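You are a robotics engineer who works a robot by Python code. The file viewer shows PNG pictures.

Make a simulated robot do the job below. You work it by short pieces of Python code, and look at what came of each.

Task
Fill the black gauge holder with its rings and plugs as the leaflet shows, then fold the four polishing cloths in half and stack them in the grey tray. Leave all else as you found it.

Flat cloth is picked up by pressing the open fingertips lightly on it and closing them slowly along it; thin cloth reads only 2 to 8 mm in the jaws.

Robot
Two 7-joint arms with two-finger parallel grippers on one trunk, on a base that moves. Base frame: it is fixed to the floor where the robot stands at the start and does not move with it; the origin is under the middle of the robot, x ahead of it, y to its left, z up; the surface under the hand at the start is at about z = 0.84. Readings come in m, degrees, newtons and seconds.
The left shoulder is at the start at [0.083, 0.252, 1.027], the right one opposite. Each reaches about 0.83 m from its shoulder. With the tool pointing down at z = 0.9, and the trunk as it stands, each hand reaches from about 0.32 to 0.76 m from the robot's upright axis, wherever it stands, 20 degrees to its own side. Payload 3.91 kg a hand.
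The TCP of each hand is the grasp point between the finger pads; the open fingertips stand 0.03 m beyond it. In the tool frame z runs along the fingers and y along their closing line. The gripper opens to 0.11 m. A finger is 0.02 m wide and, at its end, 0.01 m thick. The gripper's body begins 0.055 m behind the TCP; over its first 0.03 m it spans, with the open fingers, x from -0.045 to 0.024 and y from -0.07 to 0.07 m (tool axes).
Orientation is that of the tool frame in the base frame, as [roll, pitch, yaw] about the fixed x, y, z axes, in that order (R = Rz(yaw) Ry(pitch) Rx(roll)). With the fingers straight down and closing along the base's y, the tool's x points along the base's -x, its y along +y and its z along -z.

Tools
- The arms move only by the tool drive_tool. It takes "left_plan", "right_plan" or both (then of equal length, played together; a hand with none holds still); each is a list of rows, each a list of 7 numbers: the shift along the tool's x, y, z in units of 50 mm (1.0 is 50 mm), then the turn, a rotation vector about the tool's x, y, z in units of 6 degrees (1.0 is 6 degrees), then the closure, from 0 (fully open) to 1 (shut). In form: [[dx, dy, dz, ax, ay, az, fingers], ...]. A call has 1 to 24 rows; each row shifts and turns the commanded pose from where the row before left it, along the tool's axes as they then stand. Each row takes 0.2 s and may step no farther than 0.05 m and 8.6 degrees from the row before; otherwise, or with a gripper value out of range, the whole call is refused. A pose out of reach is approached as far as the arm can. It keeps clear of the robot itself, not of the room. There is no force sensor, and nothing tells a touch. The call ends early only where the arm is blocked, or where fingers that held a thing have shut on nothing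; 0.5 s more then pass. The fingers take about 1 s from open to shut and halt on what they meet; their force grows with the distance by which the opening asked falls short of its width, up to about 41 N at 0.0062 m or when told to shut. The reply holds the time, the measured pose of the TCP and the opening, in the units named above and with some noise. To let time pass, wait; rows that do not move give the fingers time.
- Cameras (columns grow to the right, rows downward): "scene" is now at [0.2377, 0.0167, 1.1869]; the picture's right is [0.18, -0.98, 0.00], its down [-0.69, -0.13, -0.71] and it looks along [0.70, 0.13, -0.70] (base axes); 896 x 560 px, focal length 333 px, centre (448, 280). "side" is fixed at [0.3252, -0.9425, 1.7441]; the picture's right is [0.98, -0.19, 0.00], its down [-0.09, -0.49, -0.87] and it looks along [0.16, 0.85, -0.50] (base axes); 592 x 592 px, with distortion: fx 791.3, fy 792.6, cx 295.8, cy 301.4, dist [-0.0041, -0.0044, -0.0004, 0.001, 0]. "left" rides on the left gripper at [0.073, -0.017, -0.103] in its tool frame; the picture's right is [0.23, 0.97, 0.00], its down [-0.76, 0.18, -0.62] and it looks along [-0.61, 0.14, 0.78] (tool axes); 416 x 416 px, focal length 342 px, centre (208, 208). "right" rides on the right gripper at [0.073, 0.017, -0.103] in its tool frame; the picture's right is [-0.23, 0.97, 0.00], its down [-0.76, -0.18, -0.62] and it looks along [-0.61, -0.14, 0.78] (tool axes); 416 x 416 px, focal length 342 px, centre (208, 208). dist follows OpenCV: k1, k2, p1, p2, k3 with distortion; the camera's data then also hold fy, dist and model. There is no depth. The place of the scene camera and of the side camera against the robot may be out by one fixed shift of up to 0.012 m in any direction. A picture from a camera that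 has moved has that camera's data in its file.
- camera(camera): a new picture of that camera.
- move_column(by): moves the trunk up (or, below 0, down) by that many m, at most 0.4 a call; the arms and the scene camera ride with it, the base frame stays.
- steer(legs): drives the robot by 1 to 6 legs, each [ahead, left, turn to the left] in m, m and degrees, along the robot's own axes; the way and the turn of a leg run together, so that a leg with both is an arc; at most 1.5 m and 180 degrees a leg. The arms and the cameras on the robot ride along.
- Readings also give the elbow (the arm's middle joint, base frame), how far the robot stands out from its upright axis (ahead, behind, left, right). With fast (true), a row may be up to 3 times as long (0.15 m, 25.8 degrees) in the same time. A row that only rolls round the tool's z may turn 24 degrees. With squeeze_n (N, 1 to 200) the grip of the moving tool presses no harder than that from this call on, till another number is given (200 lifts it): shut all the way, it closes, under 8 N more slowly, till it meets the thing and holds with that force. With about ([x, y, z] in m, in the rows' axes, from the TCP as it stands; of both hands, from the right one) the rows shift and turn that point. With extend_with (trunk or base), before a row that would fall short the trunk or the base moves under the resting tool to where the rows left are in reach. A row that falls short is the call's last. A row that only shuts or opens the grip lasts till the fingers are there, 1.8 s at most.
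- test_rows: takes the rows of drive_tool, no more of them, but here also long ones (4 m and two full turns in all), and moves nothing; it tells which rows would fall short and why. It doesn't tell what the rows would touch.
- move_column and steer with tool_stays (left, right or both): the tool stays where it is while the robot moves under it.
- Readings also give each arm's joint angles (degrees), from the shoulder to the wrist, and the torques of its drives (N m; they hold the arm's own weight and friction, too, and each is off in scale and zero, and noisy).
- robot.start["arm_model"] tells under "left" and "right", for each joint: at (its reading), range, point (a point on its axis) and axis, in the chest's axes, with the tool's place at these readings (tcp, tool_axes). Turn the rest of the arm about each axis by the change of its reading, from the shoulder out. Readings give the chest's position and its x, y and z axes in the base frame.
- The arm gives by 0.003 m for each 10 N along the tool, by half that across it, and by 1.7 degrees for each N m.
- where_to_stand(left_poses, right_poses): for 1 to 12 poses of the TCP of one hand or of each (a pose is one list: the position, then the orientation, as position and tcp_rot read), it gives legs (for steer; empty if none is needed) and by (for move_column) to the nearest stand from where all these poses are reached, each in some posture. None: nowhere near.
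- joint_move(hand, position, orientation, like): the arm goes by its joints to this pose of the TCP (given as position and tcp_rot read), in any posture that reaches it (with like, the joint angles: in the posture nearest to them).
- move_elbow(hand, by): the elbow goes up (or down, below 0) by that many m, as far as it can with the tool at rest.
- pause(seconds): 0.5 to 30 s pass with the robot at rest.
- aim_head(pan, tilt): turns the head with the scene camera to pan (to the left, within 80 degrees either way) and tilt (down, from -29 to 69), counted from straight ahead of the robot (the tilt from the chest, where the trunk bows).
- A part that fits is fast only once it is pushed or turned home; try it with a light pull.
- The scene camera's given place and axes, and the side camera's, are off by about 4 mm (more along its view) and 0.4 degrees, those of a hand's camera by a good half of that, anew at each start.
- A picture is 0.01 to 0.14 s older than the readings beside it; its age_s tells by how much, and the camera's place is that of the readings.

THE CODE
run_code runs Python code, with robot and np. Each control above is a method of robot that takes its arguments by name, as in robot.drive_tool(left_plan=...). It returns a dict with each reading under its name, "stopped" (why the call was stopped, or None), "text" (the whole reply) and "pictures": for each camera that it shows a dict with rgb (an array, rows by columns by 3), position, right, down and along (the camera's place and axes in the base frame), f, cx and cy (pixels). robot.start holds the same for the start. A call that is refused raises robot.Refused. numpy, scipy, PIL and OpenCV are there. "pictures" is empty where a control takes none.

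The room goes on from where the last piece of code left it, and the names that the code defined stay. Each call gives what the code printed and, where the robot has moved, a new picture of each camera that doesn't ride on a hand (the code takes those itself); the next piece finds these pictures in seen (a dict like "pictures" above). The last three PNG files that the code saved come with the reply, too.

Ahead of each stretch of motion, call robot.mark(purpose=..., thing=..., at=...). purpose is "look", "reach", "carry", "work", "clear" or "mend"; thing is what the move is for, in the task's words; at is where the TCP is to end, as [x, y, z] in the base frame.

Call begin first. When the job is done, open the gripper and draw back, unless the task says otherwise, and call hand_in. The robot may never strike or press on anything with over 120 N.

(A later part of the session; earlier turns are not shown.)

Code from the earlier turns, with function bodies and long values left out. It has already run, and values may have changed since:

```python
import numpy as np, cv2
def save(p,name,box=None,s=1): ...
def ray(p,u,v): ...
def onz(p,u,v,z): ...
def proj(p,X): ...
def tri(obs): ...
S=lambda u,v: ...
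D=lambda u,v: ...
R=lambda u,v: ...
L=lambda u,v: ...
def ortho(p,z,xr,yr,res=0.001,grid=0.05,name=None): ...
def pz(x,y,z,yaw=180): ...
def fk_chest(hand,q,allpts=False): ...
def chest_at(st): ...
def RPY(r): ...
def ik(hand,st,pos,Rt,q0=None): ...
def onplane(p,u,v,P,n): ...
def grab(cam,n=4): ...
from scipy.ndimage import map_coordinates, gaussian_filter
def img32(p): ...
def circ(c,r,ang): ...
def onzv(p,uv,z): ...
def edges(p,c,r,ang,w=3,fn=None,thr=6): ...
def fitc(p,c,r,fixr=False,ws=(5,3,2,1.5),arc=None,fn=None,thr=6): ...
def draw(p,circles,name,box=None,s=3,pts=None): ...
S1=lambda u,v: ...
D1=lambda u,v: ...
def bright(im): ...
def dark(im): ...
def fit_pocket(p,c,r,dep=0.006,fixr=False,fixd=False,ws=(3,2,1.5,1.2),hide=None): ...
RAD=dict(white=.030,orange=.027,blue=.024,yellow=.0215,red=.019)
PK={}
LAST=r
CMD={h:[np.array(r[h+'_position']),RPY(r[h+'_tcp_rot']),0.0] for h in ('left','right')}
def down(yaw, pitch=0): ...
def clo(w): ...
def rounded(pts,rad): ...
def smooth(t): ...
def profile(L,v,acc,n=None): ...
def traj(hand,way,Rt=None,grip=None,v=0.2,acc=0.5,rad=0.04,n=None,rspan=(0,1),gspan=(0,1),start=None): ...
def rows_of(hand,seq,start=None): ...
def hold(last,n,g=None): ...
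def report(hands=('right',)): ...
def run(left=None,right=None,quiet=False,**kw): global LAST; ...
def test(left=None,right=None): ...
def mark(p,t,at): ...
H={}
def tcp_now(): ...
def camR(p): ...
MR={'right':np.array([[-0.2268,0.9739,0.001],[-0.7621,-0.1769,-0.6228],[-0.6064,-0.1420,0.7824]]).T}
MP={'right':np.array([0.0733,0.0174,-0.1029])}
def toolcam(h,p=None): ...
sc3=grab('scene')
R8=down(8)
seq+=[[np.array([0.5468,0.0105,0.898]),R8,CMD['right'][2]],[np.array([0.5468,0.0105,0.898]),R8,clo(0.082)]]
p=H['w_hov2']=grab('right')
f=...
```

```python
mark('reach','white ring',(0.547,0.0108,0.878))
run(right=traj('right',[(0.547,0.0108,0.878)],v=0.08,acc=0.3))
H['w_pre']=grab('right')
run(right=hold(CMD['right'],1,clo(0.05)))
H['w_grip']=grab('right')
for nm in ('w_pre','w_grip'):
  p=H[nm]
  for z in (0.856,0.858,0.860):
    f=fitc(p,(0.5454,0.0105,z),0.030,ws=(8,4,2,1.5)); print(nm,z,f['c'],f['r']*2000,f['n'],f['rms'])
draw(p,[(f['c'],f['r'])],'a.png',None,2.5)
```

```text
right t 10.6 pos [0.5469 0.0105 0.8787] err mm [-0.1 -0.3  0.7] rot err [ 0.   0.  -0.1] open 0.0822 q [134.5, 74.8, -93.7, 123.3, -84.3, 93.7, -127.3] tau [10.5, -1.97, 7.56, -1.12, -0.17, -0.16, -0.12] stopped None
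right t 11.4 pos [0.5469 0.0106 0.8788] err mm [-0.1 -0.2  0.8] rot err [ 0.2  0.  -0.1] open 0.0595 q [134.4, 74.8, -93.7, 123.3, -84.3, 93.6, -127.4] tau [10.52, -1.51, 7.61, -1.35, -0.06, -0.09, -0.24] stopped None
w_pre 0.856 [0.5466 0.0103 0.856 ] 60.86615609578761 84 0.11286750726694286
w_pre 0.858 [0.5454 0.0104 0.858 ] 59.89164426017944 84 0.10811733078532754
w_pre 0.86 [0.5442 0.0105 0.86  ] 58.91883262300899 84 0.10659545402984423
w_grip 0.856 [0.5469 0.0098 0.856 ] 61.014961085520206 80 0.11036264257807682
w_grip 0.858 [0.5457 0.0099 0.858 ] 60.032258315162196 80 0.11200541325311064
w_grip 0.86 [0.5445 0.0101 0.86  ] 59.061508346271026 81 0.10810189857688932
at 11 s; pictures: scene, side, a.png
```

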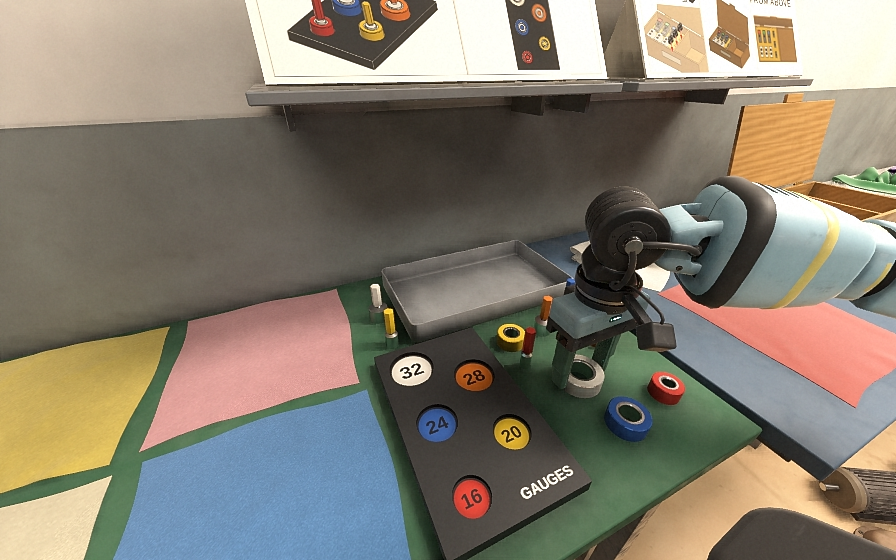

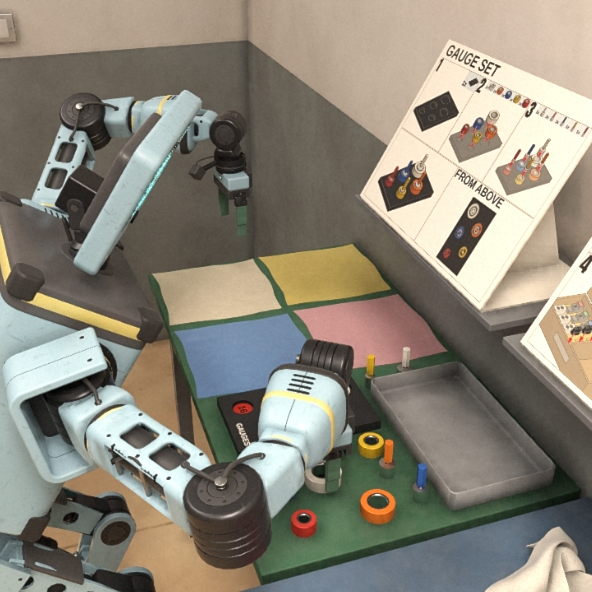

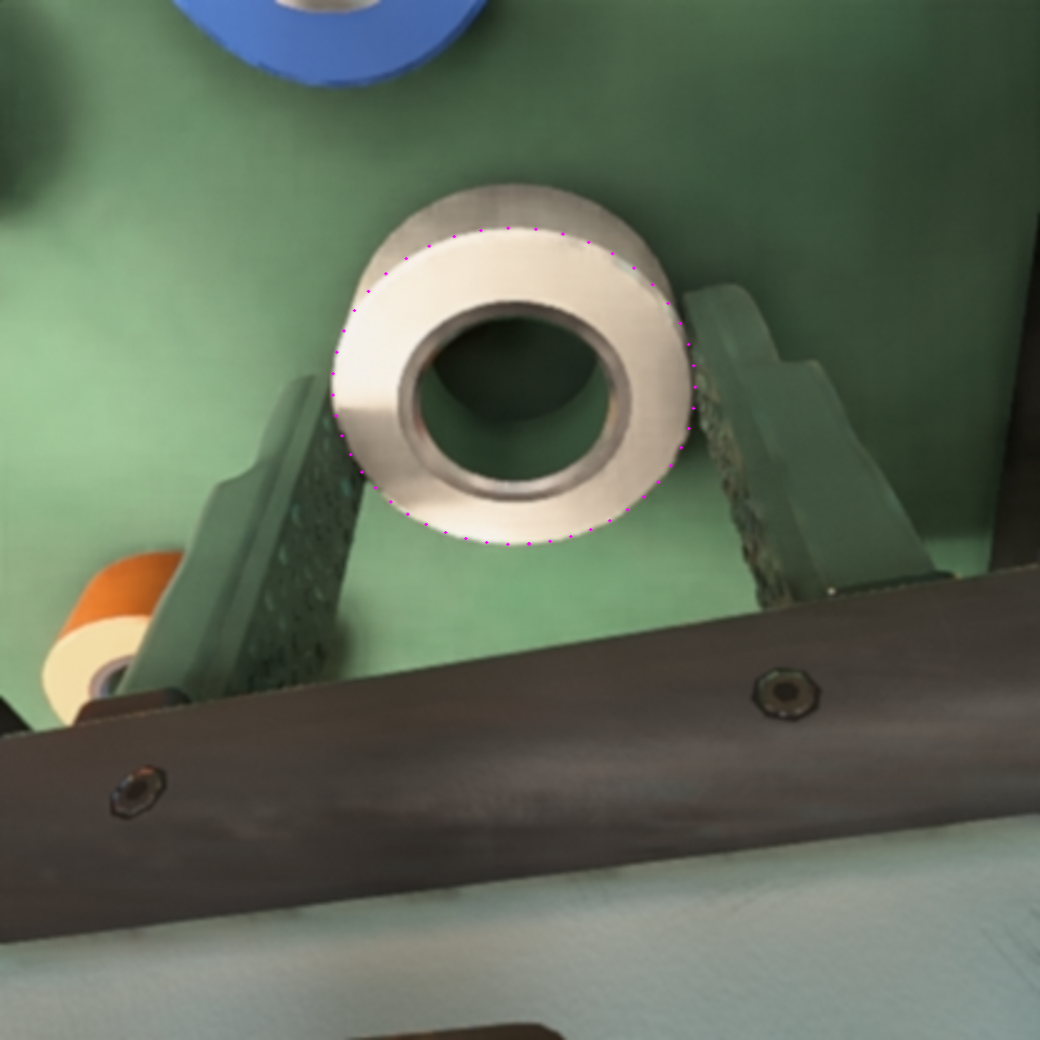

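```python
mark('carry','white ring',(0.623,0.2295,0.888))
seq=traj('right',[(0.547,0.0108,0.955),(0.565,0.13,0.965),(0.6233,0.2297,0.935)],rad=0.05)
run(right=seq)
p=H['w_c1']=grab('right')
def held_ring(p,k,zt=0.0207):
    P,Rt=tcp_from(p); c=P+Rt@np.array([0.0013,0,zt])
    out=[]
    for dz in (0,0.002):
        f=fitc(p,c+[0,0,dz],RAD[k],ws=(8,4,2,1.5)); out.append(f)
    a=(RAD[k]-out[0]['r'])/(out[1]['r']-out[0]['r']); c=out[0]['c']+a*(out[1]['c']-out[0]['c'])
    return c,Rt.T@(c-P),out[0]['n']
def tcp_from(p,h='right'):
    Rt=camR(p)@MR[h].T; return np.array(p['position'])-Rt@MP[h],Rt
print(held_ring(H['w_grip'],'white')); c,ct,_=held_ring(p,'white'); print(c,ct)
draw(p,[(c,0.03),(c-[0,0,0.02],0.03),((0.6218,0.2295,0.854),0.0305)],'a.png',None,2.5)
```

```text
right t 13.9 pos [0.624  0.2293 0.9352] err mm [ 0.7 -0.4  0.2] rot err [ 0.   0.  -0.1] open 0.0595 q [136.6, 33.4, -90.6, 94.1, -79.2, 95.4, -114.7] tau [18.96, -0.65, 9.81, -2.78, -0.03, -0.17, -0.24] stopped None
(array([0.5457, 0.01  , 0.8581]), array([ 0.0013, -0.0005,  0.0206]), 80)
[0.623  0.2287 0.9147] [ 0.0012 -0.0005  0.0206]
at 14 s; pictures: scene, side, a.png
```

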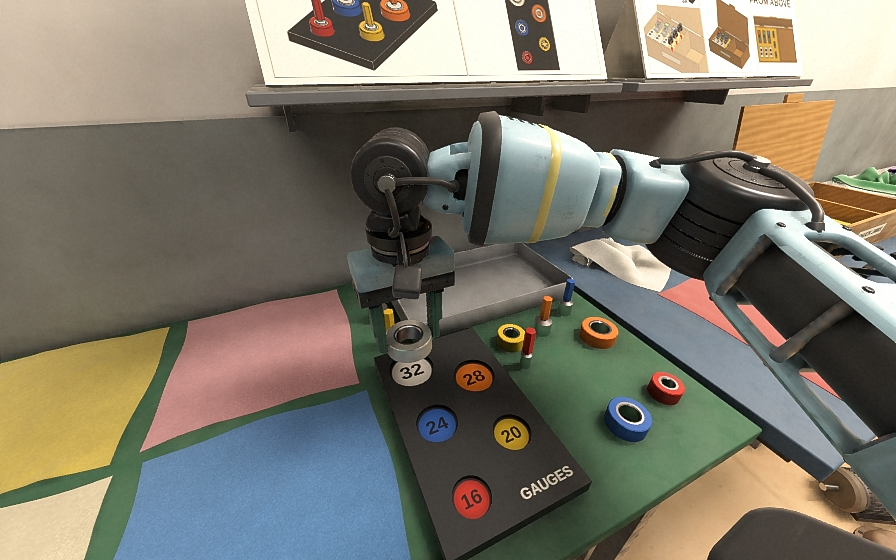

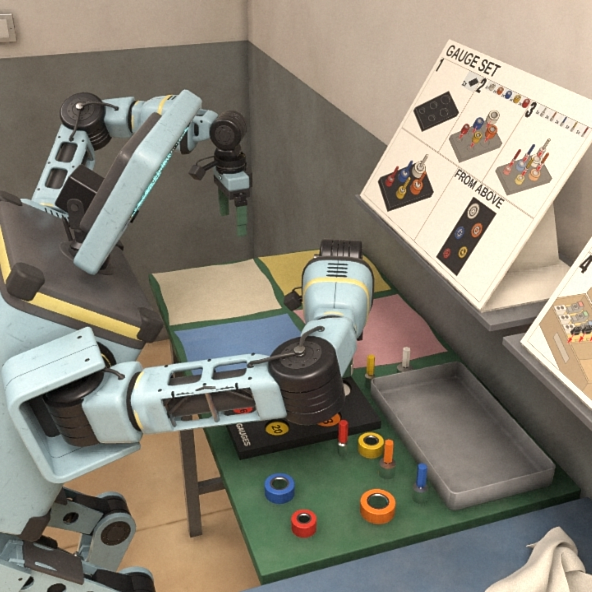

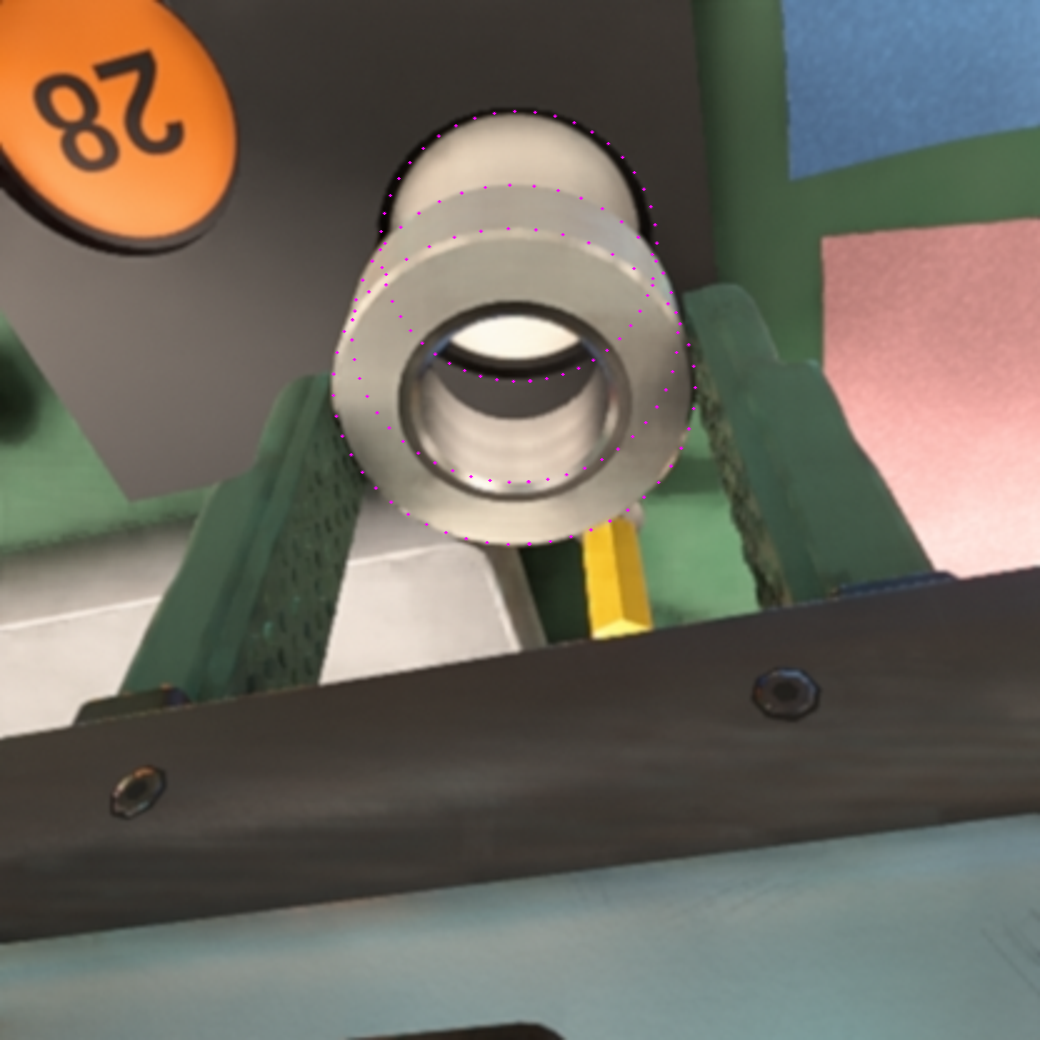

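```python
def gam(p,g=0.5): 
    o=dict(p); o['rgb']=(255*(np.clip(img32(p),0,255)/255)**g).astype(np.uint8); return o
def darkl(im): return -np.clip(im.mean(-1),0,75)
p=H['w_c1']
for z in (0.852,0.854,0.856):
    f=fitc(p,(0.6218,0.2295,z),0.031,ws=(3,2,2,1.5),arc=[(-66,67),(165,196)],fn=darkl,thr=2); print('rim',z,f['c'],round(f['r']*2000,2),f['n'],f['N'],round(f['rms'],2))
    f2=fitc(p,(0.587,0.149,z),0.028,ws=(4,3,2,1.5),arc=[(-180,180)],fn=darkl,thr=2); print('  or',z,f2['c'],round(f2['r']*2000,2),f2['n'],f2['N'],round(f2['rms'],2),np.linalg.norm(f['c']-f2['c']))
    if z==0.854: keep=(f,f2)
for z in (0.846,0.848):
    g=fitc(p,(0.6218,0.2295,z),0.029,ws=(4,3,2,1.5),arc=[(-60,61),(168,193)],fn=bright); print('label',z,g['c'],round(g['r']*2000,2),g['n'],g['N'],round(g['rms'],2))
draw(gam(p),[],'a.png',(0,0,300,200),4.5,np.r_[keep[0]['e'],keep[1]['e'],g['e']])
for nm in ('sc1','sd1'): print(nm,np.linalg.norm(PK[nm,'white']['c']-PK[nm,'orange']['c']))
```

```text
rim 0.852 [0.6218 0.2286 0.852 ] 61.73 56 56 0.06
  or 0.852 [0.5858 0.1476 0.852 ] 56.36 57 57 0.07 0.08864348658355882
rim 0.854 [0.621  0.2287 0.854 ] 61.07 56 56 0.06
  or 0.854 [0.5854 0.1485 0.854 ] 55.75 57 57 0.08 0.08768485279026421
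rim 0.856 [0.6202 0.2288 0.856 ] 60.38 56 56 0.06
  or 0.856 [0.585  0.1495 0.856 ] 55.16 57 57 0.07 0.08673879143867781
label 0.846 [0.622  0.2285 0.846 ] 56.67 50 50 0.02
label 0.848 [0.6212 0.2286 0.848 ] 56.08 50 50 0.03
sc1 0.08695441806898398
sd1 0.08782693310674798
at 14 s; pictures: a.png
```

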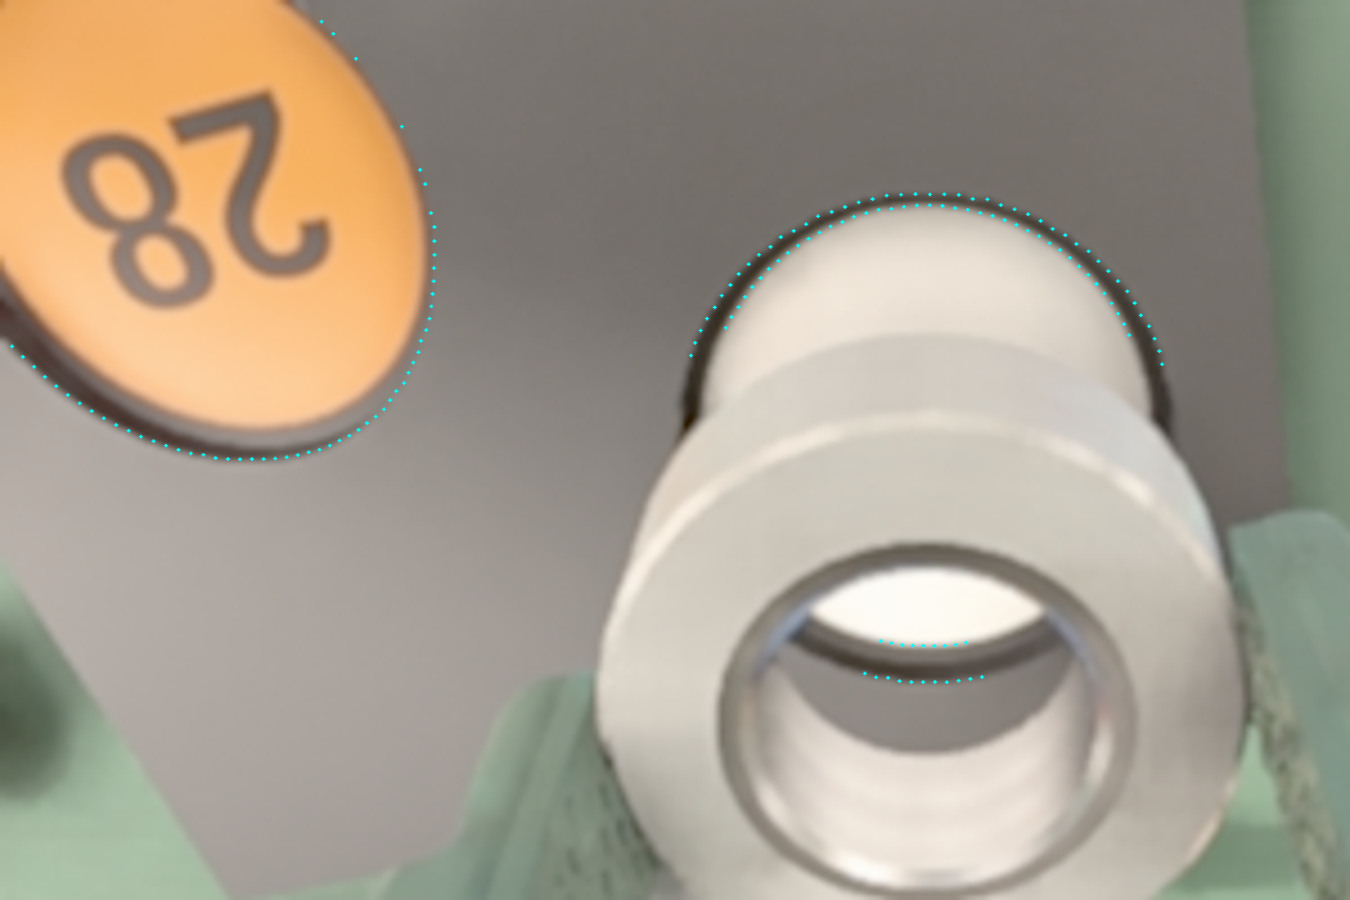

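```python
tgt=CMD['right'][0]+np.array([0.621-0.623,0,0.858-0.8947])
run(right=traj('right',[tgt],v=0.08,acc=0.3))
p=H['w_c2']=grab('right')
c,ct,_=held_ring(p,'white'); print(c,ct)
for z in (0.852,0.854,0.856):
    f=fitc(p,(0.621,0.2287,z),0.0305,fixr=True,ws=(3,2,2,1.5),arc=[(-50,51)],fn=darkl,thr=2); print('rim',z,f['c'],round(f['r']*2000,2),f['n'],f['N'],round(f['rms'],2))
    f2=fitc(p,(0.5854,0.1485,z),0.028,ws=(4,3,2,1.5),arc=[(-180,180)],fn=darkl,thr=2); print('  or',z,f2['c'],round(f2['r']*2000,2),f2['n'],f2['N'],round(f2['rms'],2),np.linalg.norm(f['c']-f2['c']))
draw(gam(p),[((0.621,0.2287,0.854),0.0305)],'a.png',(0,0,300,230),4.5,np.r_[f['e'],f2['e']])
```

```text
right t 15.0 pos [0.6218 0.2294 0.8986] err mm [ 0.5 -0.3  0.3] rot err [-0.   0.1 -0.1] open 0.0595 q [134.3, 34.1, -93.3, 96.3, -81.4, 91.4, -113.9] tau [18.54, -1.28, 9.19, -1.71, -0.13, -0.22, -0.19] stopped None
[0.6203 0.2288 0.8783] [ 0.0014 -0.0005  0.0204]
rim 0.852 [0.6213 0.2288 0.852 ] 61.0 32 33 0.13
  or 0.852 [0.5863 0.1477 0.852 ] 56.11 46 46 0.05 0.08836816457598962
rim 0.854 [0.6207 0.2289 0.854 ] 61.0 32 32 0.1
  or 0.854 [0.5858 0.1489 0.854 ] 55.37 46 46 0.06 0.08734602381863078
rim 0.856 [0.6201 0.2289 0.856 ] 61.0 32 32 0.06
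  or 0.856 [0.5852 0.15   0.856 ] 54.62 46 46 0.05 0.08626044156346423
at 15 s; pictures: scene, side, a.png
```

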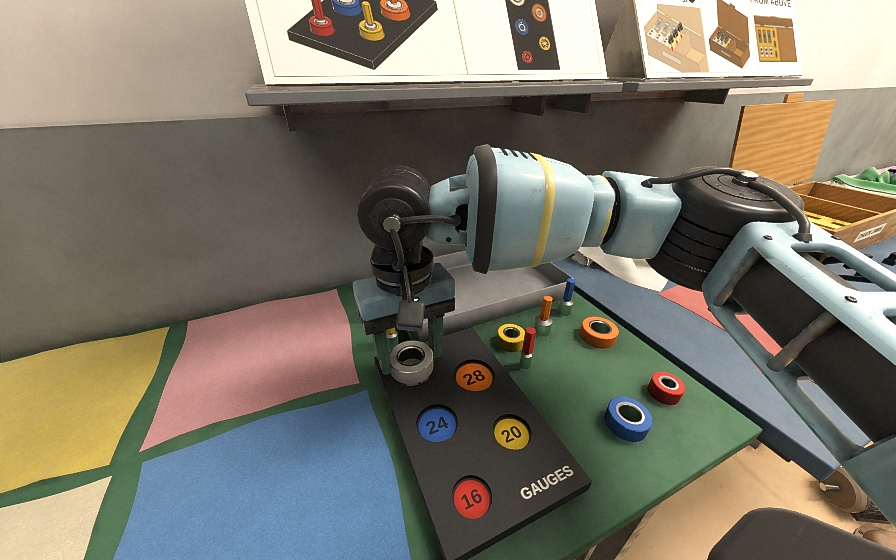

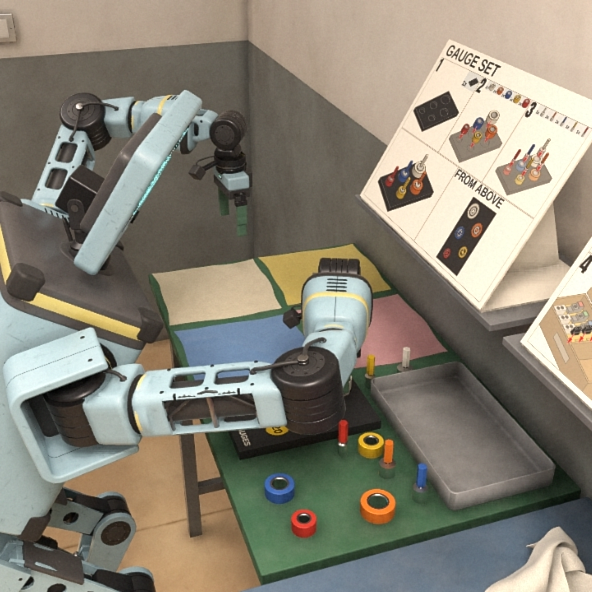

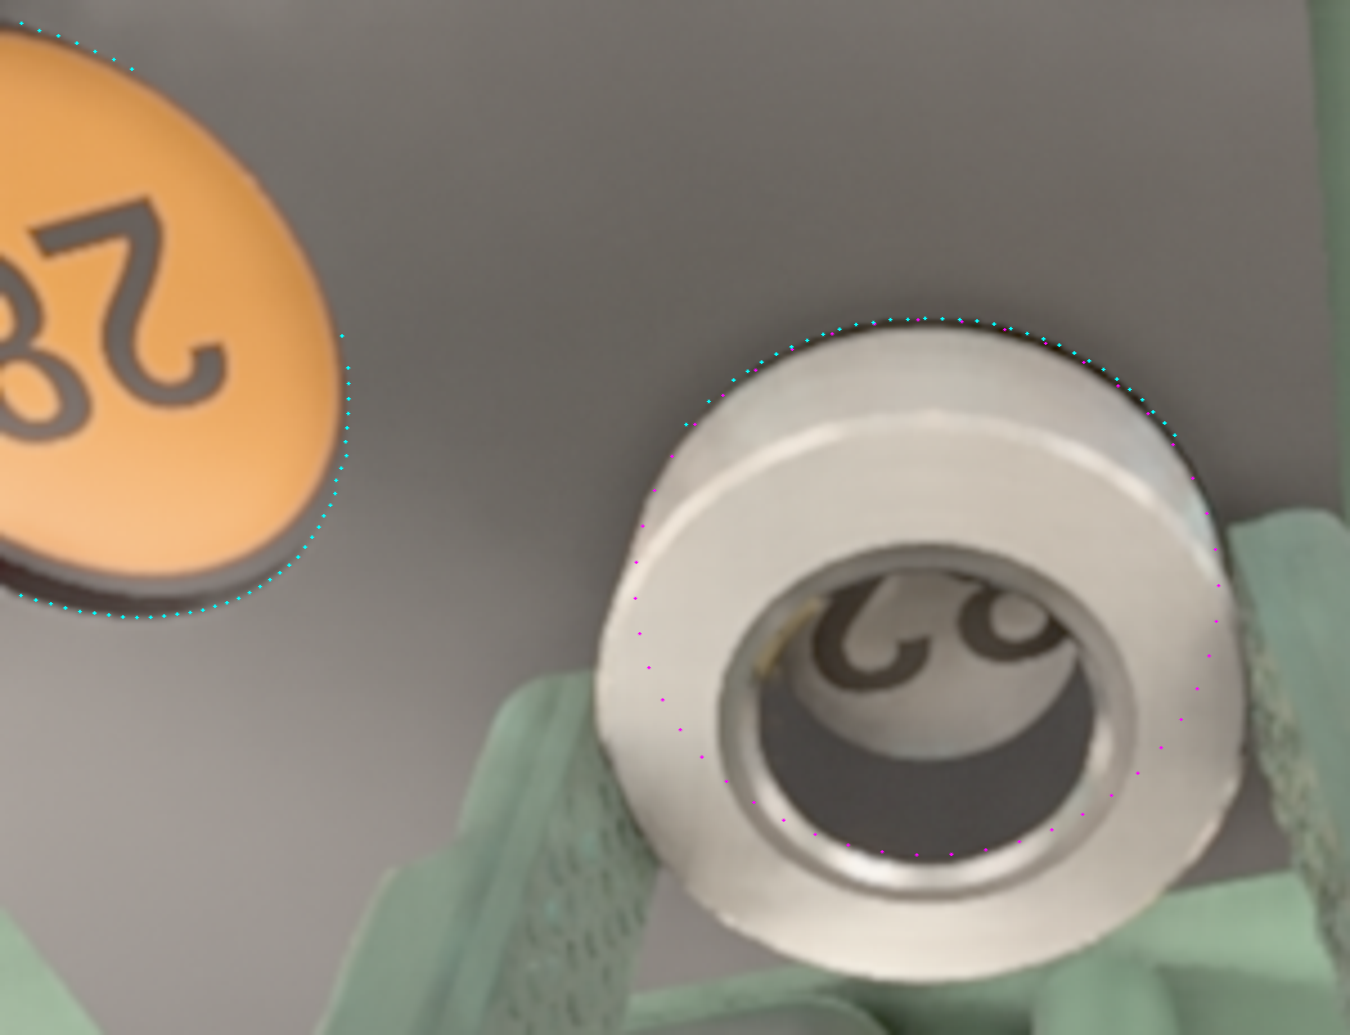

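```python
tgt=CMD['right'][0]+np.array([0.0005,0,-0.0125])
run(right=traj('right',[CMD['right'][0]+[0.0005,0,-0.002],tgt],v=0.02,acc=0.1,rad=0.001))
p=H['w_c3']=grab('right')
c,ct,_=held_ring(p,'white'); print(c,ct)
f2=fitc(p,(0.5854,0.1485,0.854),0.028,ws=(4,3,2,1.5),arc=[(-180,180)],fn=darkl,thr=2); print('  or',f2['c'],round(f2['r']*2000,2),f2['n'],f2['N'],round(f2['rms'],2))
draw(gam(p),[((0.621,0.2287,0.854),0.0305)],'a.png',(0,0,300,230),4)
```

```text
right t 16.2 pos [0.6225 0.2296 0.8904] err mm [ 0.7 -0.1  4.6] rot err [ 0.1  0.  -0.1] open 0.0595 q [133.4, 34.1, -93.5, 96.4, -82.3, 90.7, -113.9] tau [14.98, -0.64, 7.16, -1.99, -0.27, -0.41, -0.12] stopped None
[0.621  0.2292 0.8702] [ 0.0014 -0.0004  0.0204]
  or [0.5859 0.1483 0.854 ] 55.75 35 35 0.07
at 16 s; pictures: scene, side, a.png
```

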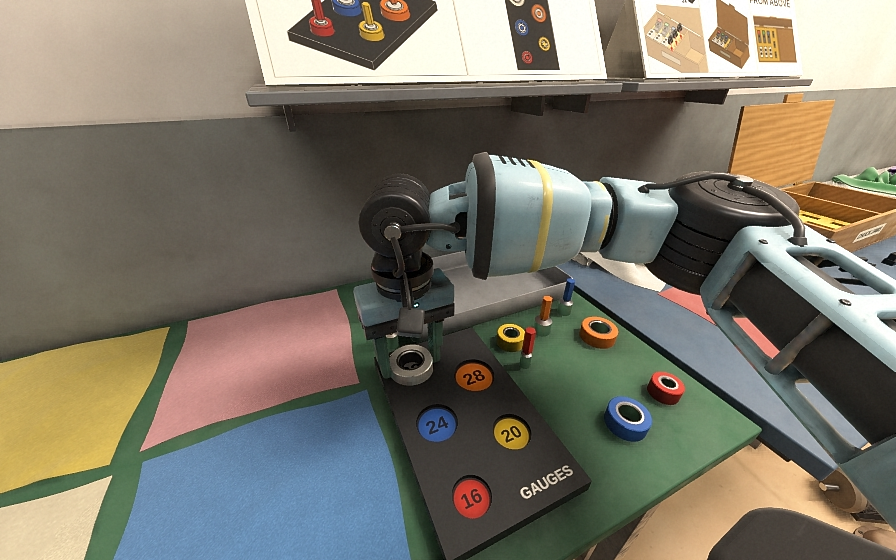

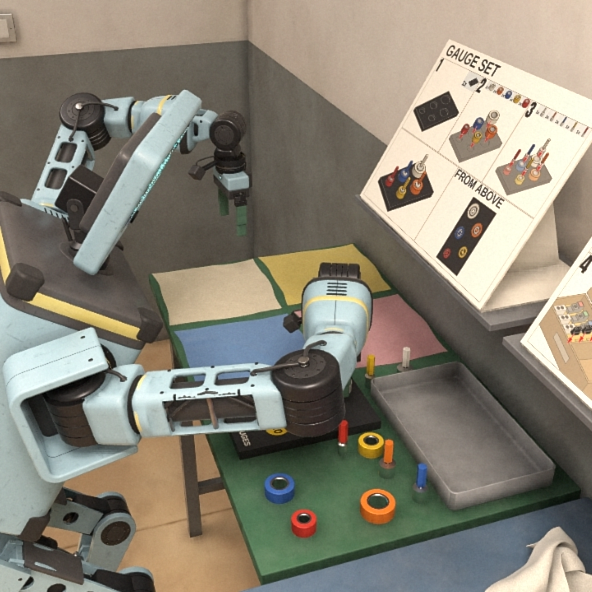

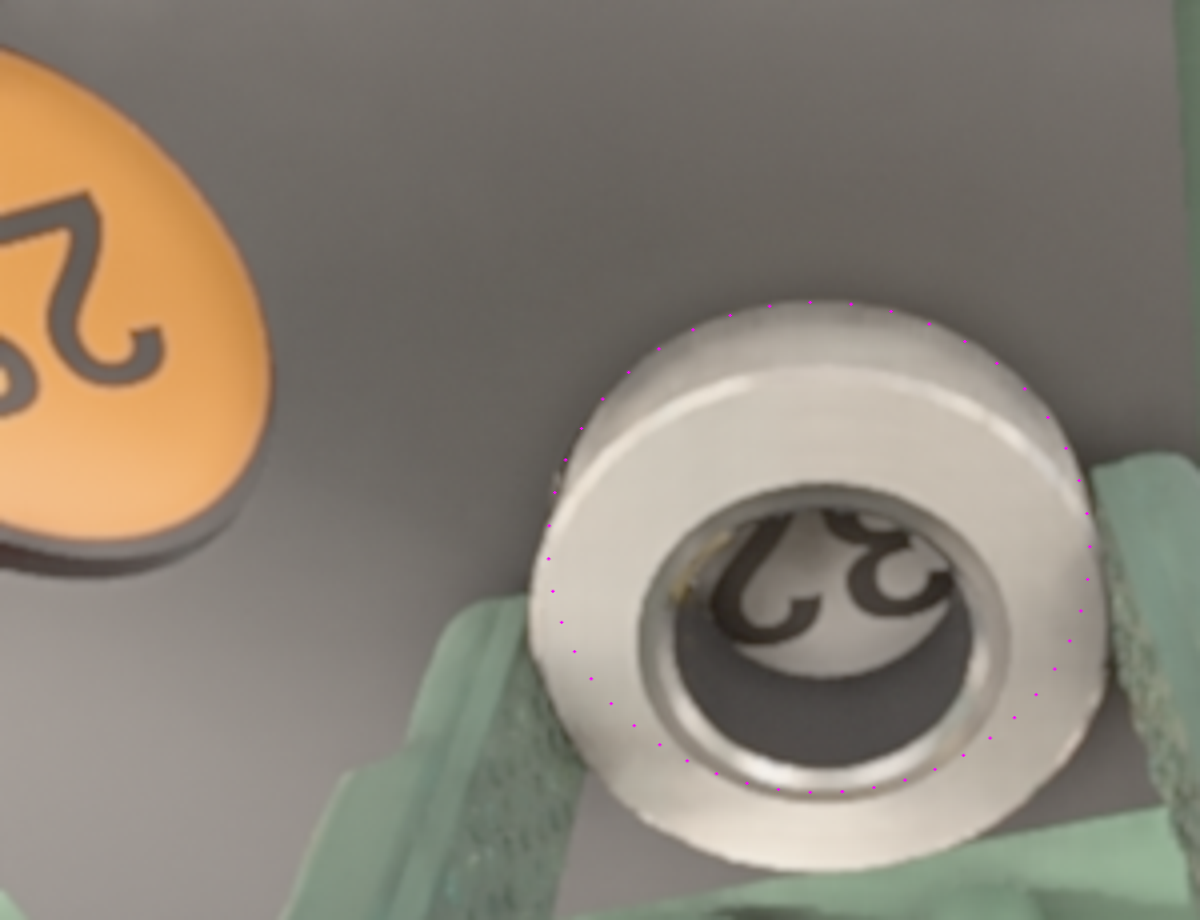

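```python
def zprofile(p,c,r,angs,zs):
    im=img32(p).mean(-1); a0=np.arctan2(p['position'][1]-c[1],p['position'][0]-c[0])
    out=[]
    for z in zs:
        uv=proj(p,circ([c[0],c[1],z],r,a0+np.radians(angs))); out.append(map_coordinates(im,[uv[:,1]-.5,uv[:,0]-.5],order=3).mean())
    return np.array(out)
zs=np.arange(0.858,0.840,-0.0005)
for nm in ('w_c1','w_c2'):
    p=H[nm]; f2=fitc(p,(0.5854,0.1485,0.854),0.028,ws=(4,3,2,1.5),arc=[(-180,180)],fn=darkl,thr=2)
    print(nm,dict(zip(((zs-0.854)*1000).round(1).tolist(),zprofile(p,f2['c'],f2['r'],np.arange(170,191,2.),zs).round(0).tolist())))
p=H['w_c1']; print(dict(zip(((zs-0.854)*1000).round(1).tolist(),zprofile(p,(0.621,0.2287),0.03053,np.arange(170,191,2.),zs).round(0).tolist())))
sc4=grab('scene'); f=fitc(sc4,(0.6245,0.2325,0.869),0.03,ws=(3,2,1.5),arc=[(-60,60),(130,230)]); print(f['c'],f['r'])
zs=np.arange(0.873,0.845,-0.001)
print(dict(zip(((zs-0.869)*1000).round(1).tolist(),zprofile(sc4,f['c'],0.03,np.arange(-25,26,2.),zs).round(0).tolist())))
save(sc4,'a.png',(370,320,460,410),10)
```

```text
w_c1 {4.0: 30.0, 3.5: 30.0, 3.0: 40.0, 2.5: 40.0, 2.0: 40.0, 1.5: 47.0, 1.0: 41.0, 0.5: 31.0, 0.0: 23.0, -0.5: 15.0, -1.0: 11.0, -1.5: 10.0, -2.0: 12.0, -2.5: 12.0, -3.0: 12.0, -3.5: 13.0, -4.0: 13.0, -4.5: 14.0, -5.0: 19.0, -5.5: 23.0, -6.0: 25.0, -6.5: 30.0, -7.0: 32.0, -7.5: 42.0, -8.0: 55.0, -8.5: 76.0, -9.0: 99.0, -9.5: 119.0, -10.0: 133.0, -10.5: 141.0, -11.0: 146.0, -11.5: 149.0, -12.0: 151.0, -12.5: 153.0, -13.0: 155.0, -13.5: 157.0, -14.0: 159.0}
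w_c2 {4.0: 0.0, 3.5: 0.0, 3.0: 0.0, 2.5: 0.0, 2.0: 0.0, 1.5: 0.0, 1.0: 0.0, 0.5: 0.0, 0.0: 0.0, -0.5: 0.0, -1.0: 0.0, -1.5: 0.0, -2.0: 0.0, -2.5: 0.0, -3.0: 0.0, -3.5: 0.0, -4.0: 0.0, -4.5: 0.0, -5.0: 0.0, -5.5: 0.0, -6.0: 0.0, -6.5: 0.0, -7.0: 0.0, -7.5: 0.0, -8.0: 0.0, -8.5: 0.0, -9.0: 0.0, -9.5: 0.0, -10.0: 0.0, -10.5: 0.0, -11.0: 0.0, -11.5: 0.0, -12.0: 0.0, -12.5: 0.0, -13.0: 0.0, -13.5: 0.0, -14.0: 0.0}
{4.0: 74.0, 3.5: 75.0, 3.0: 75.0, 2.5: 76.0, 2.0: 76.0, 1.5: 73.0, 1.0: 67.0, 0.5: 57.0, 0.0: 46.0, -0.5: 34.0, -1.0: 25.0, -1.5: 19.0, -2.0: 18.0, -2.5: 18.0, -3.0: 18.0, -3.5: 19.0, -4.0: 22.0, -4.5: 27.0, -5.0: 34.0, -5.5: 42.0, -6.0: 48.0, -6.5: 53.0, -7.0: 54.0, -7.5: 54.0, -8.0: 54.0, -8.5: 59.0, -9.0: 73.0, -9.5: 97.0, -10.0: 128.0, -10.5: 160.0, -11.0: 190.0, -11.5: 215.0, -12.0: 231.0, -12.5: 239.0, -13.0: 242.0, -13.5: 243.0, -14.0: 243.0}
[0.6239 0.2327 0.869 ] 0.029793822481688506
{4.0: 107.0, 3.0: 116.0, 2.0: 123.0, 1.0: 113.0, 0.0: 90.0, -1.0: 75.0, -2.0: 75.0, -3.0: 77.0, -4.0: 77.0, -5.0: 75.0, -6.0: 74.0, -7.0: 73.0, -8.0: 71.0, -9.0: 68.0, -10.0: 66.0, -11.0: 64.0, -12.0: 63.0, -13.0: 66.0, -14.0: 69.0, -15.0: 59.0, -16.0: 36.0, -17.0: 17.0, -18.0: 13.0, -19.0: 18.0, -20.0: 21.0, -21.0: 21.0, -22.0: 21.0, -23.0: 21.0, -24.0: 21.0}
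at 16 s; pictures: a.png
```

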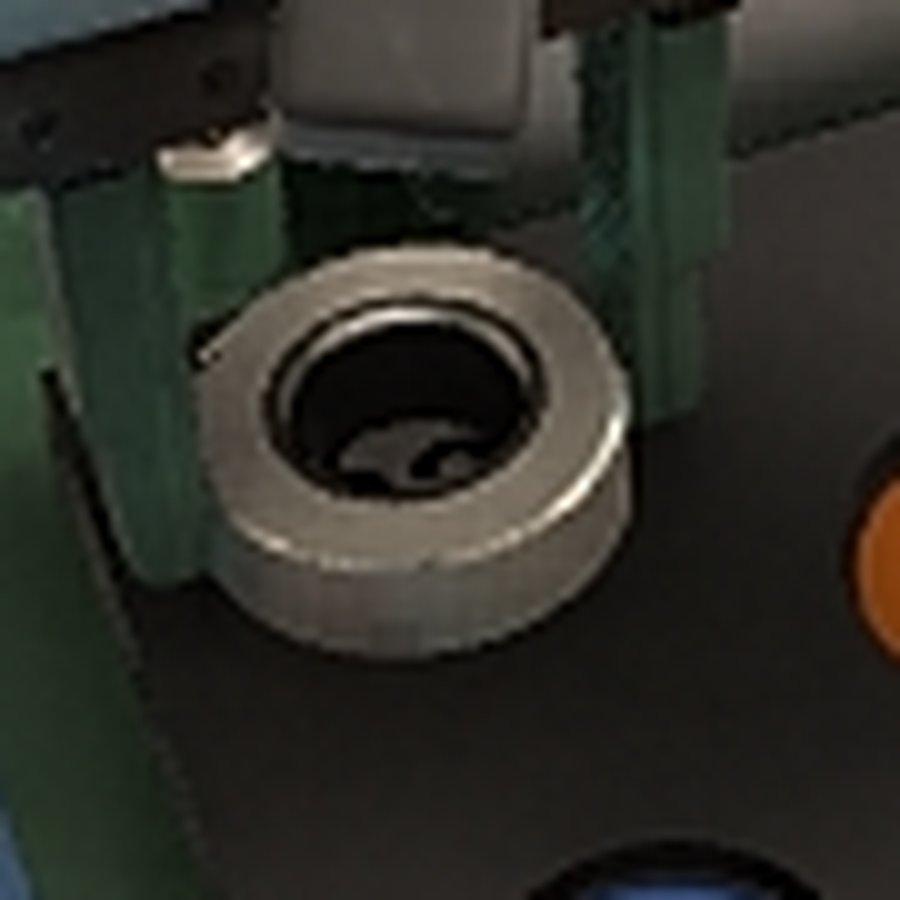

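```python
def release(w,unload=0.003,h='right'):
    p,Rm,g=CMD[h]; q=p+[0,0,unload]
    return [[q,Rm,g],[q,Rm,clo(w)]]
mark('clear','white ring',(0.615,0.225,0.93))
run(right=release(0.077,0.0038),quiet=True)
mark('reach','orange ring',(0.616,-0.073,0.878))
p0=CMD['right'][0]
seq=traj('right',[p0+[0,0,0.035],(0.595,0.17,0.962),(0.605,-0.05,0.962),(0.616,-0.073,0.915)],rad=0.04)
run(right=seq)
p=H['o_hov']=grab('right')
def ring_on(p,k,c0,ws=(12,6,3,1.5),arc=None):
    out=[fitc(p,(c0[0],c0[1],c0[2]),RAD[k],ws=ws,arc=arc)]
    out.append(fitc(p,onz(p,*proj(p,out[0]['c'])[0],c0[2]+0.002),RAD[k],ws=(3,2,1.5),arc=arc))
    a=(RAD[k]-out[0]['r'])/(out[1]['r']-out[0]['r']); c=out[0]['c']+a*(out[1]['c']-out[0]['c'])
    print(k,'at z0',out[0]['c'],'D',round(out[0]['r']*2000,2),'n',out[0]['n'],'| by diameter',c)
    return out[0]['c'],c
c,_=ring_on(p,'orange',(0.615,-0.073,0.858))
draw(p,[(c,RAD['orange'])],'a.png',None,2)
```

```text
right t 19.7 pos [ 0.616  -0.0734  0.9158] err mm [ 0.  -0.4  0.8] rot err [-0.1 -0.  -0. ] open 0.0775 q [136.6, 75.6, -91.0, 103.3, -84.6, 100.0, -147.9] tau [11.85, -3.1, 7.94, -0.71, -0.16, -0.09, -0.1] stopped None
orange at z0 [ 0.6134 -0.0734  0.858 ] D 53.74 n 87 | by diameter [ 0.6138 -0.0735  0.8572]
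at 20 s; pictures: scene, side, a.png
```

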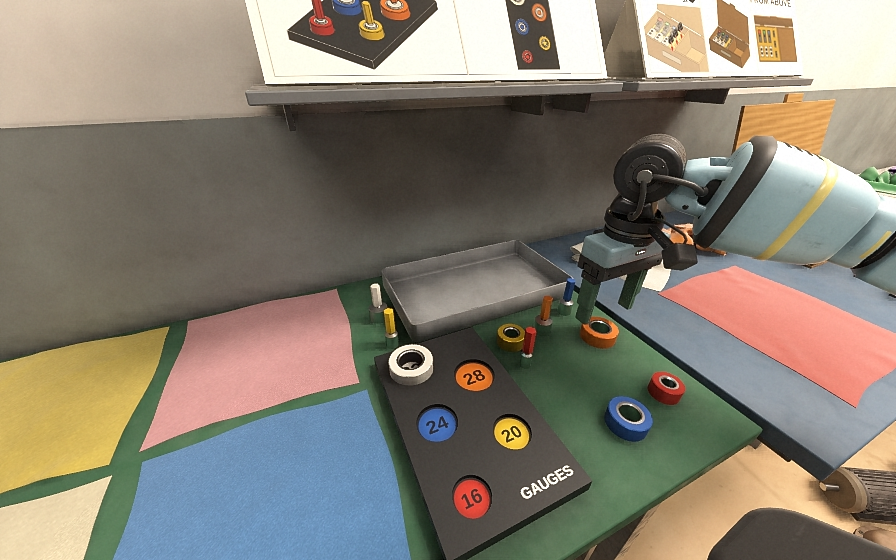

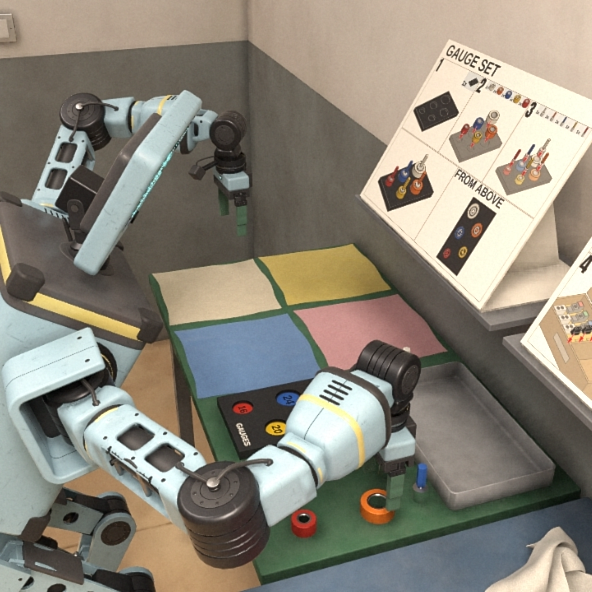

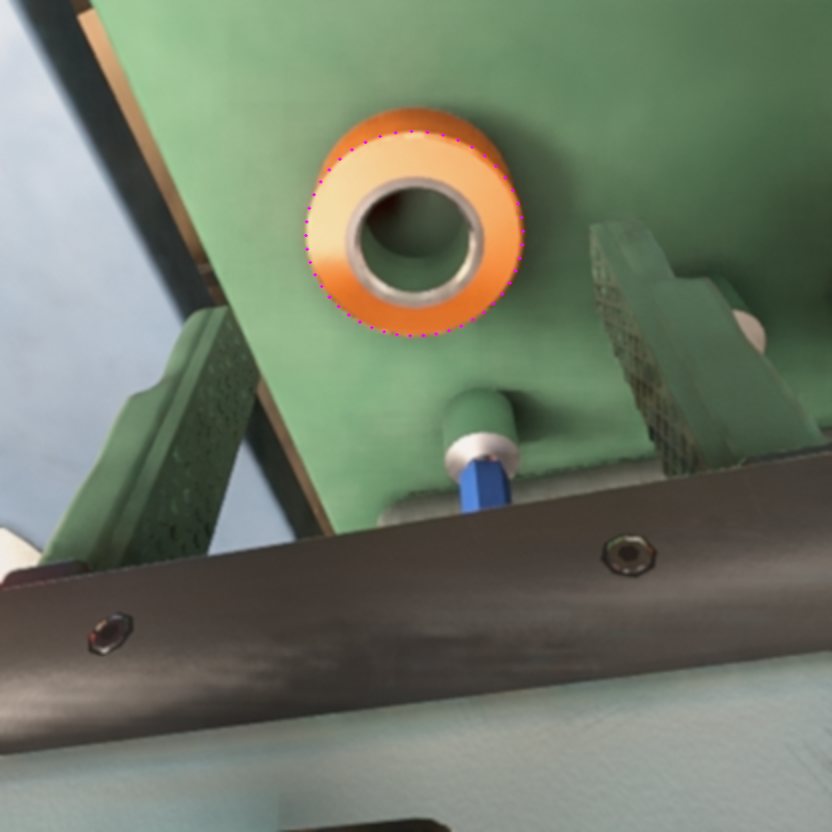

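```python
run(right=traj('right',[(0.615,-0.0726,0.877)],v=0.1,acc=0.3),quiet=True)
run(right=hold(CMD['right'],1,clo(0.044)))
p=H['o_grip']=grab('right'); c,ct,_=held_ring(p,'orange'); print(c,ct)
assert abs(LAST['right_opening']-0.0535)<0.002
mark('carry','orange ring',(0.586,0.15,0.889))
seq=traj('right',[(0.615,-0.0726,0.925),(0.54,-0.01,0.94),(0.53,0.10,0.94),(0.586,0.150,0.935)],rad=0.05)
seq=traj('right',[(0.615,-0.0726,0.962),(0.588,0.125,0.966),(0.586,0.150,0.928)],rad=0.04)
run(right=seq)
p=H['o_c1']=grab('right'); c,ct,_=held_ring(p,'orange'); print(c,ct)
def rimfit(p,k,c0,arc,show='a.png',held=None):
    out={}
    for z in (c0[2]-0.001,c0[2],c0[2]+0.001):
        f=fitc(p,(c0[0],c0[1],z),RAD[k]+0.00055,ws=(4,3,2,1.5),arc=arc,fn=darkl,thr=2); out[z]=f
        g=fitc(p,f['c'],RAD[k]+0.00055,fixr=True,ws=(2,1.5),arc=arc,fn=darkl,thr=2)
        print('rim',f['c'],'D',round(f['r']*2000,2),f['n'],f['N'],round(f['rms'],2),'| fixed D',g['c'],round(g['rms'],2))
    f=out[c0[2]]
    draw(gam(p),[(held,RAD[k])] if held is not None else [],show,(60,0,360,260),4,f['e']); return f
f=rimfit(p,'orange',(0.5852,0.149,0.855),[(-60,61),(168,193)],held=c)
```

```text
right t 21.7 pos [ 0.6151 -0.0725  0.8777] err mm [0.1 0.1 0.7] rot err [-0.1 -0.  -0.1] open 0.0527 q [132.2, 76.6, -92.3, 104.9, -86.9, 94.8, -147.7] tau [12.3, -1.6, 8.75, -0.56, -0.2, -0.03, -0.06] stopped None
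[ 0.614  -0.0733  0.8574] [ 0.0011 -0.0005  0.0204]
right t 24.3 pos [0.5864 0.1508 0.9289] err mm [0.4 0.8 0.9] rot err [ 0.  -0.1 -0. ] open 0.0527 q [139.1, 48.4, -92.0, 109.7, -77.9, 95.1, -114.3] tau [15.38, -0.92, 8.57, -2.63, -0.11, -0.07, -0.25] stopped None
[0.5851 0.1498 0.9089] [ 0.0012 -0.0006  0.02  ]
rim [0.5843 0.1494 0.854 ] D 55.08 50 50 0.05 | fixed D [0.5844 0.1494 0.854 ] 0.05
rim [0.5839 0.1495 0.855 ] D 54.78 50 50 0.05 | fixed D [0.5841 0.1495 0.855 ] 0.12
rim [0.5835 0.1495 0.856 ] D 54.47 50 50 0.05 | fixed D [0.5838 0.1495 0.856 ] 0.14
at 24 s; pictures: scene, side, a.png
```

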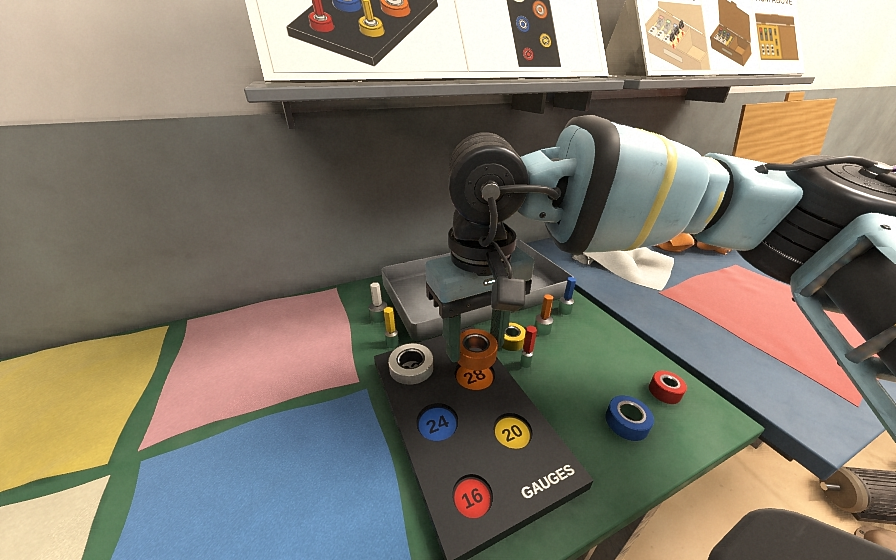

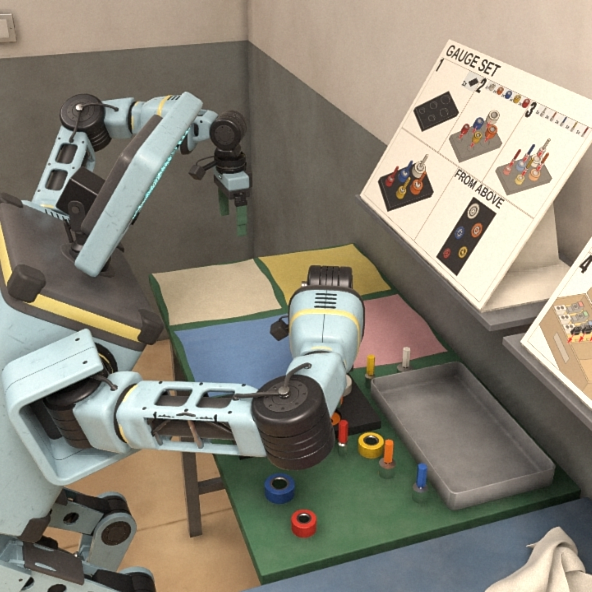

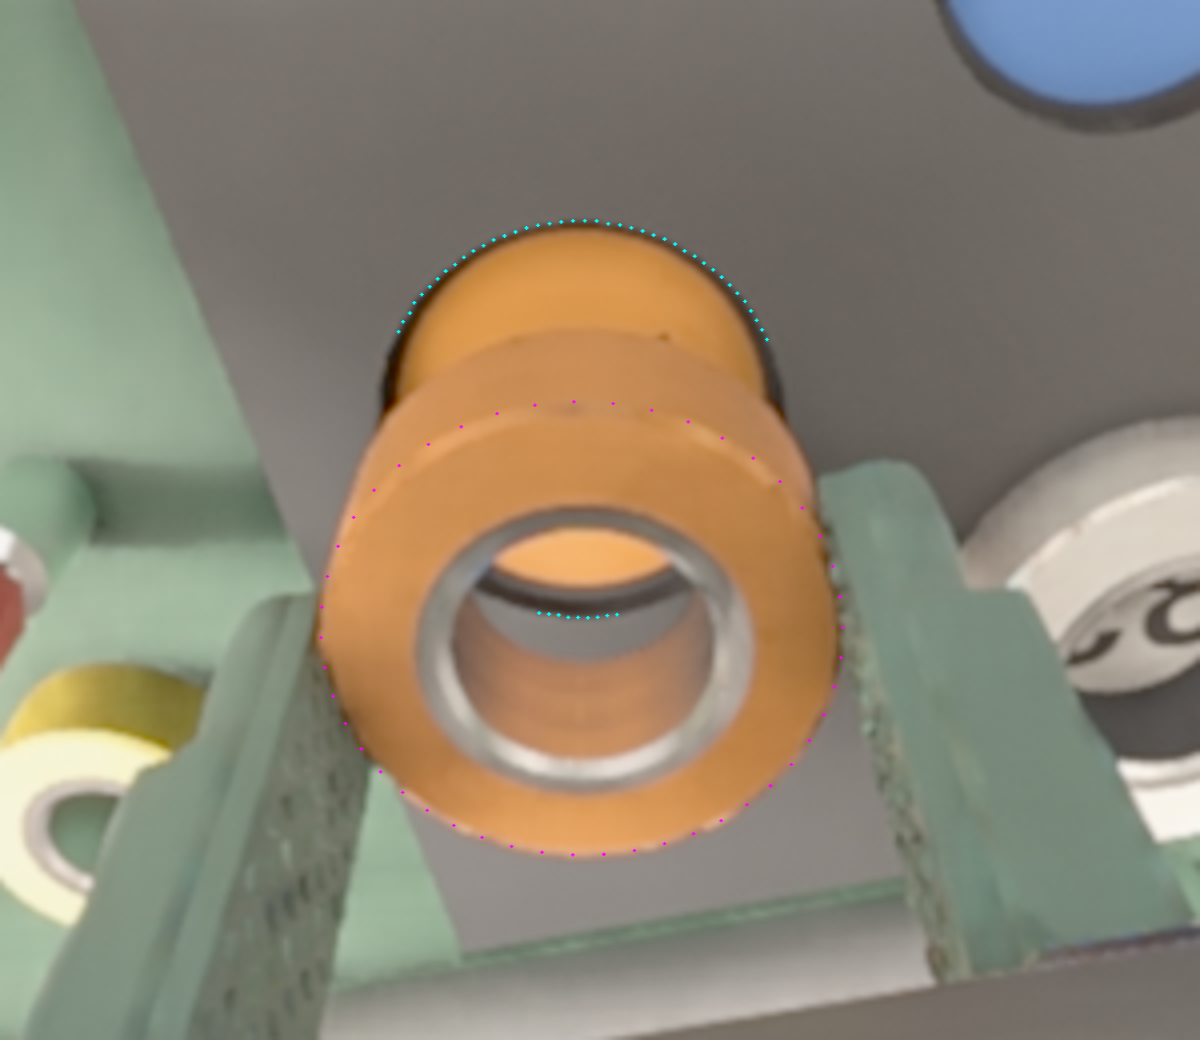

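```python
def seat_ring(k,pk,ct,ztop_seated=0.8700,press=0.002):
    P,Rt=tcp_from(robot.camera(camera='right')['pictures']['right']); c=P+Rt@ct
    d=np.array([pk[0]-c[0],pk[1]-c[1],ztop_seated+0.009-c[2]])
    run(right=traj('right',[CMD['right'][0]+d],v=0.08,acc=0.3),quiet=True)
    p=H[k+'_low']=grab('right',2); P,Rt=tcp_from(p); c=P+Rt@ct
    d=np.array([pk[0]-c[0],pk[1]-c[1],0]); print('low hover, ring',c,'trim mm',(d*1000).round(2))
    q=CMD['right'][0]+d
    run(right=traj('right',[q+[0,0,-0.001],q+[0,0,ztop_seated-press-c[2]]],v=0.02,acc=0.1,rad=0.001))
    p=H[k+'_in']=grab('right'); c,ct2,_=held_ring(p,k); print('ring top',c,ct2)
    draw(gam(p),[],'a.png',(60,0,360,260),3)
    return c
c=seat_ring('orange',(0.5843,0.1494),ct)
```

```text
low hover, ring [0.5847 0.1488 0.8786] trim mm [-0.39  0.64  0.  ]
right t 26.6 pos [0.5849 0.1511 0.8899] err mm [0.1 0.9 2.4] rot err [-0.1 -0.  -0.1] open 0.0527 q [134.9, 49.0, -93.5, 111.5, -82.0, 91.7, -113.5] tau [14.01, -1.36, 7.25, -0.94, -0.23, -0.25, -0.07] stopped None
ring top [0.584  0.1503 0.8701] [ 0.0012 -0.0006  0.0199]
at 27 s; pictures: scene, side, a.png
```

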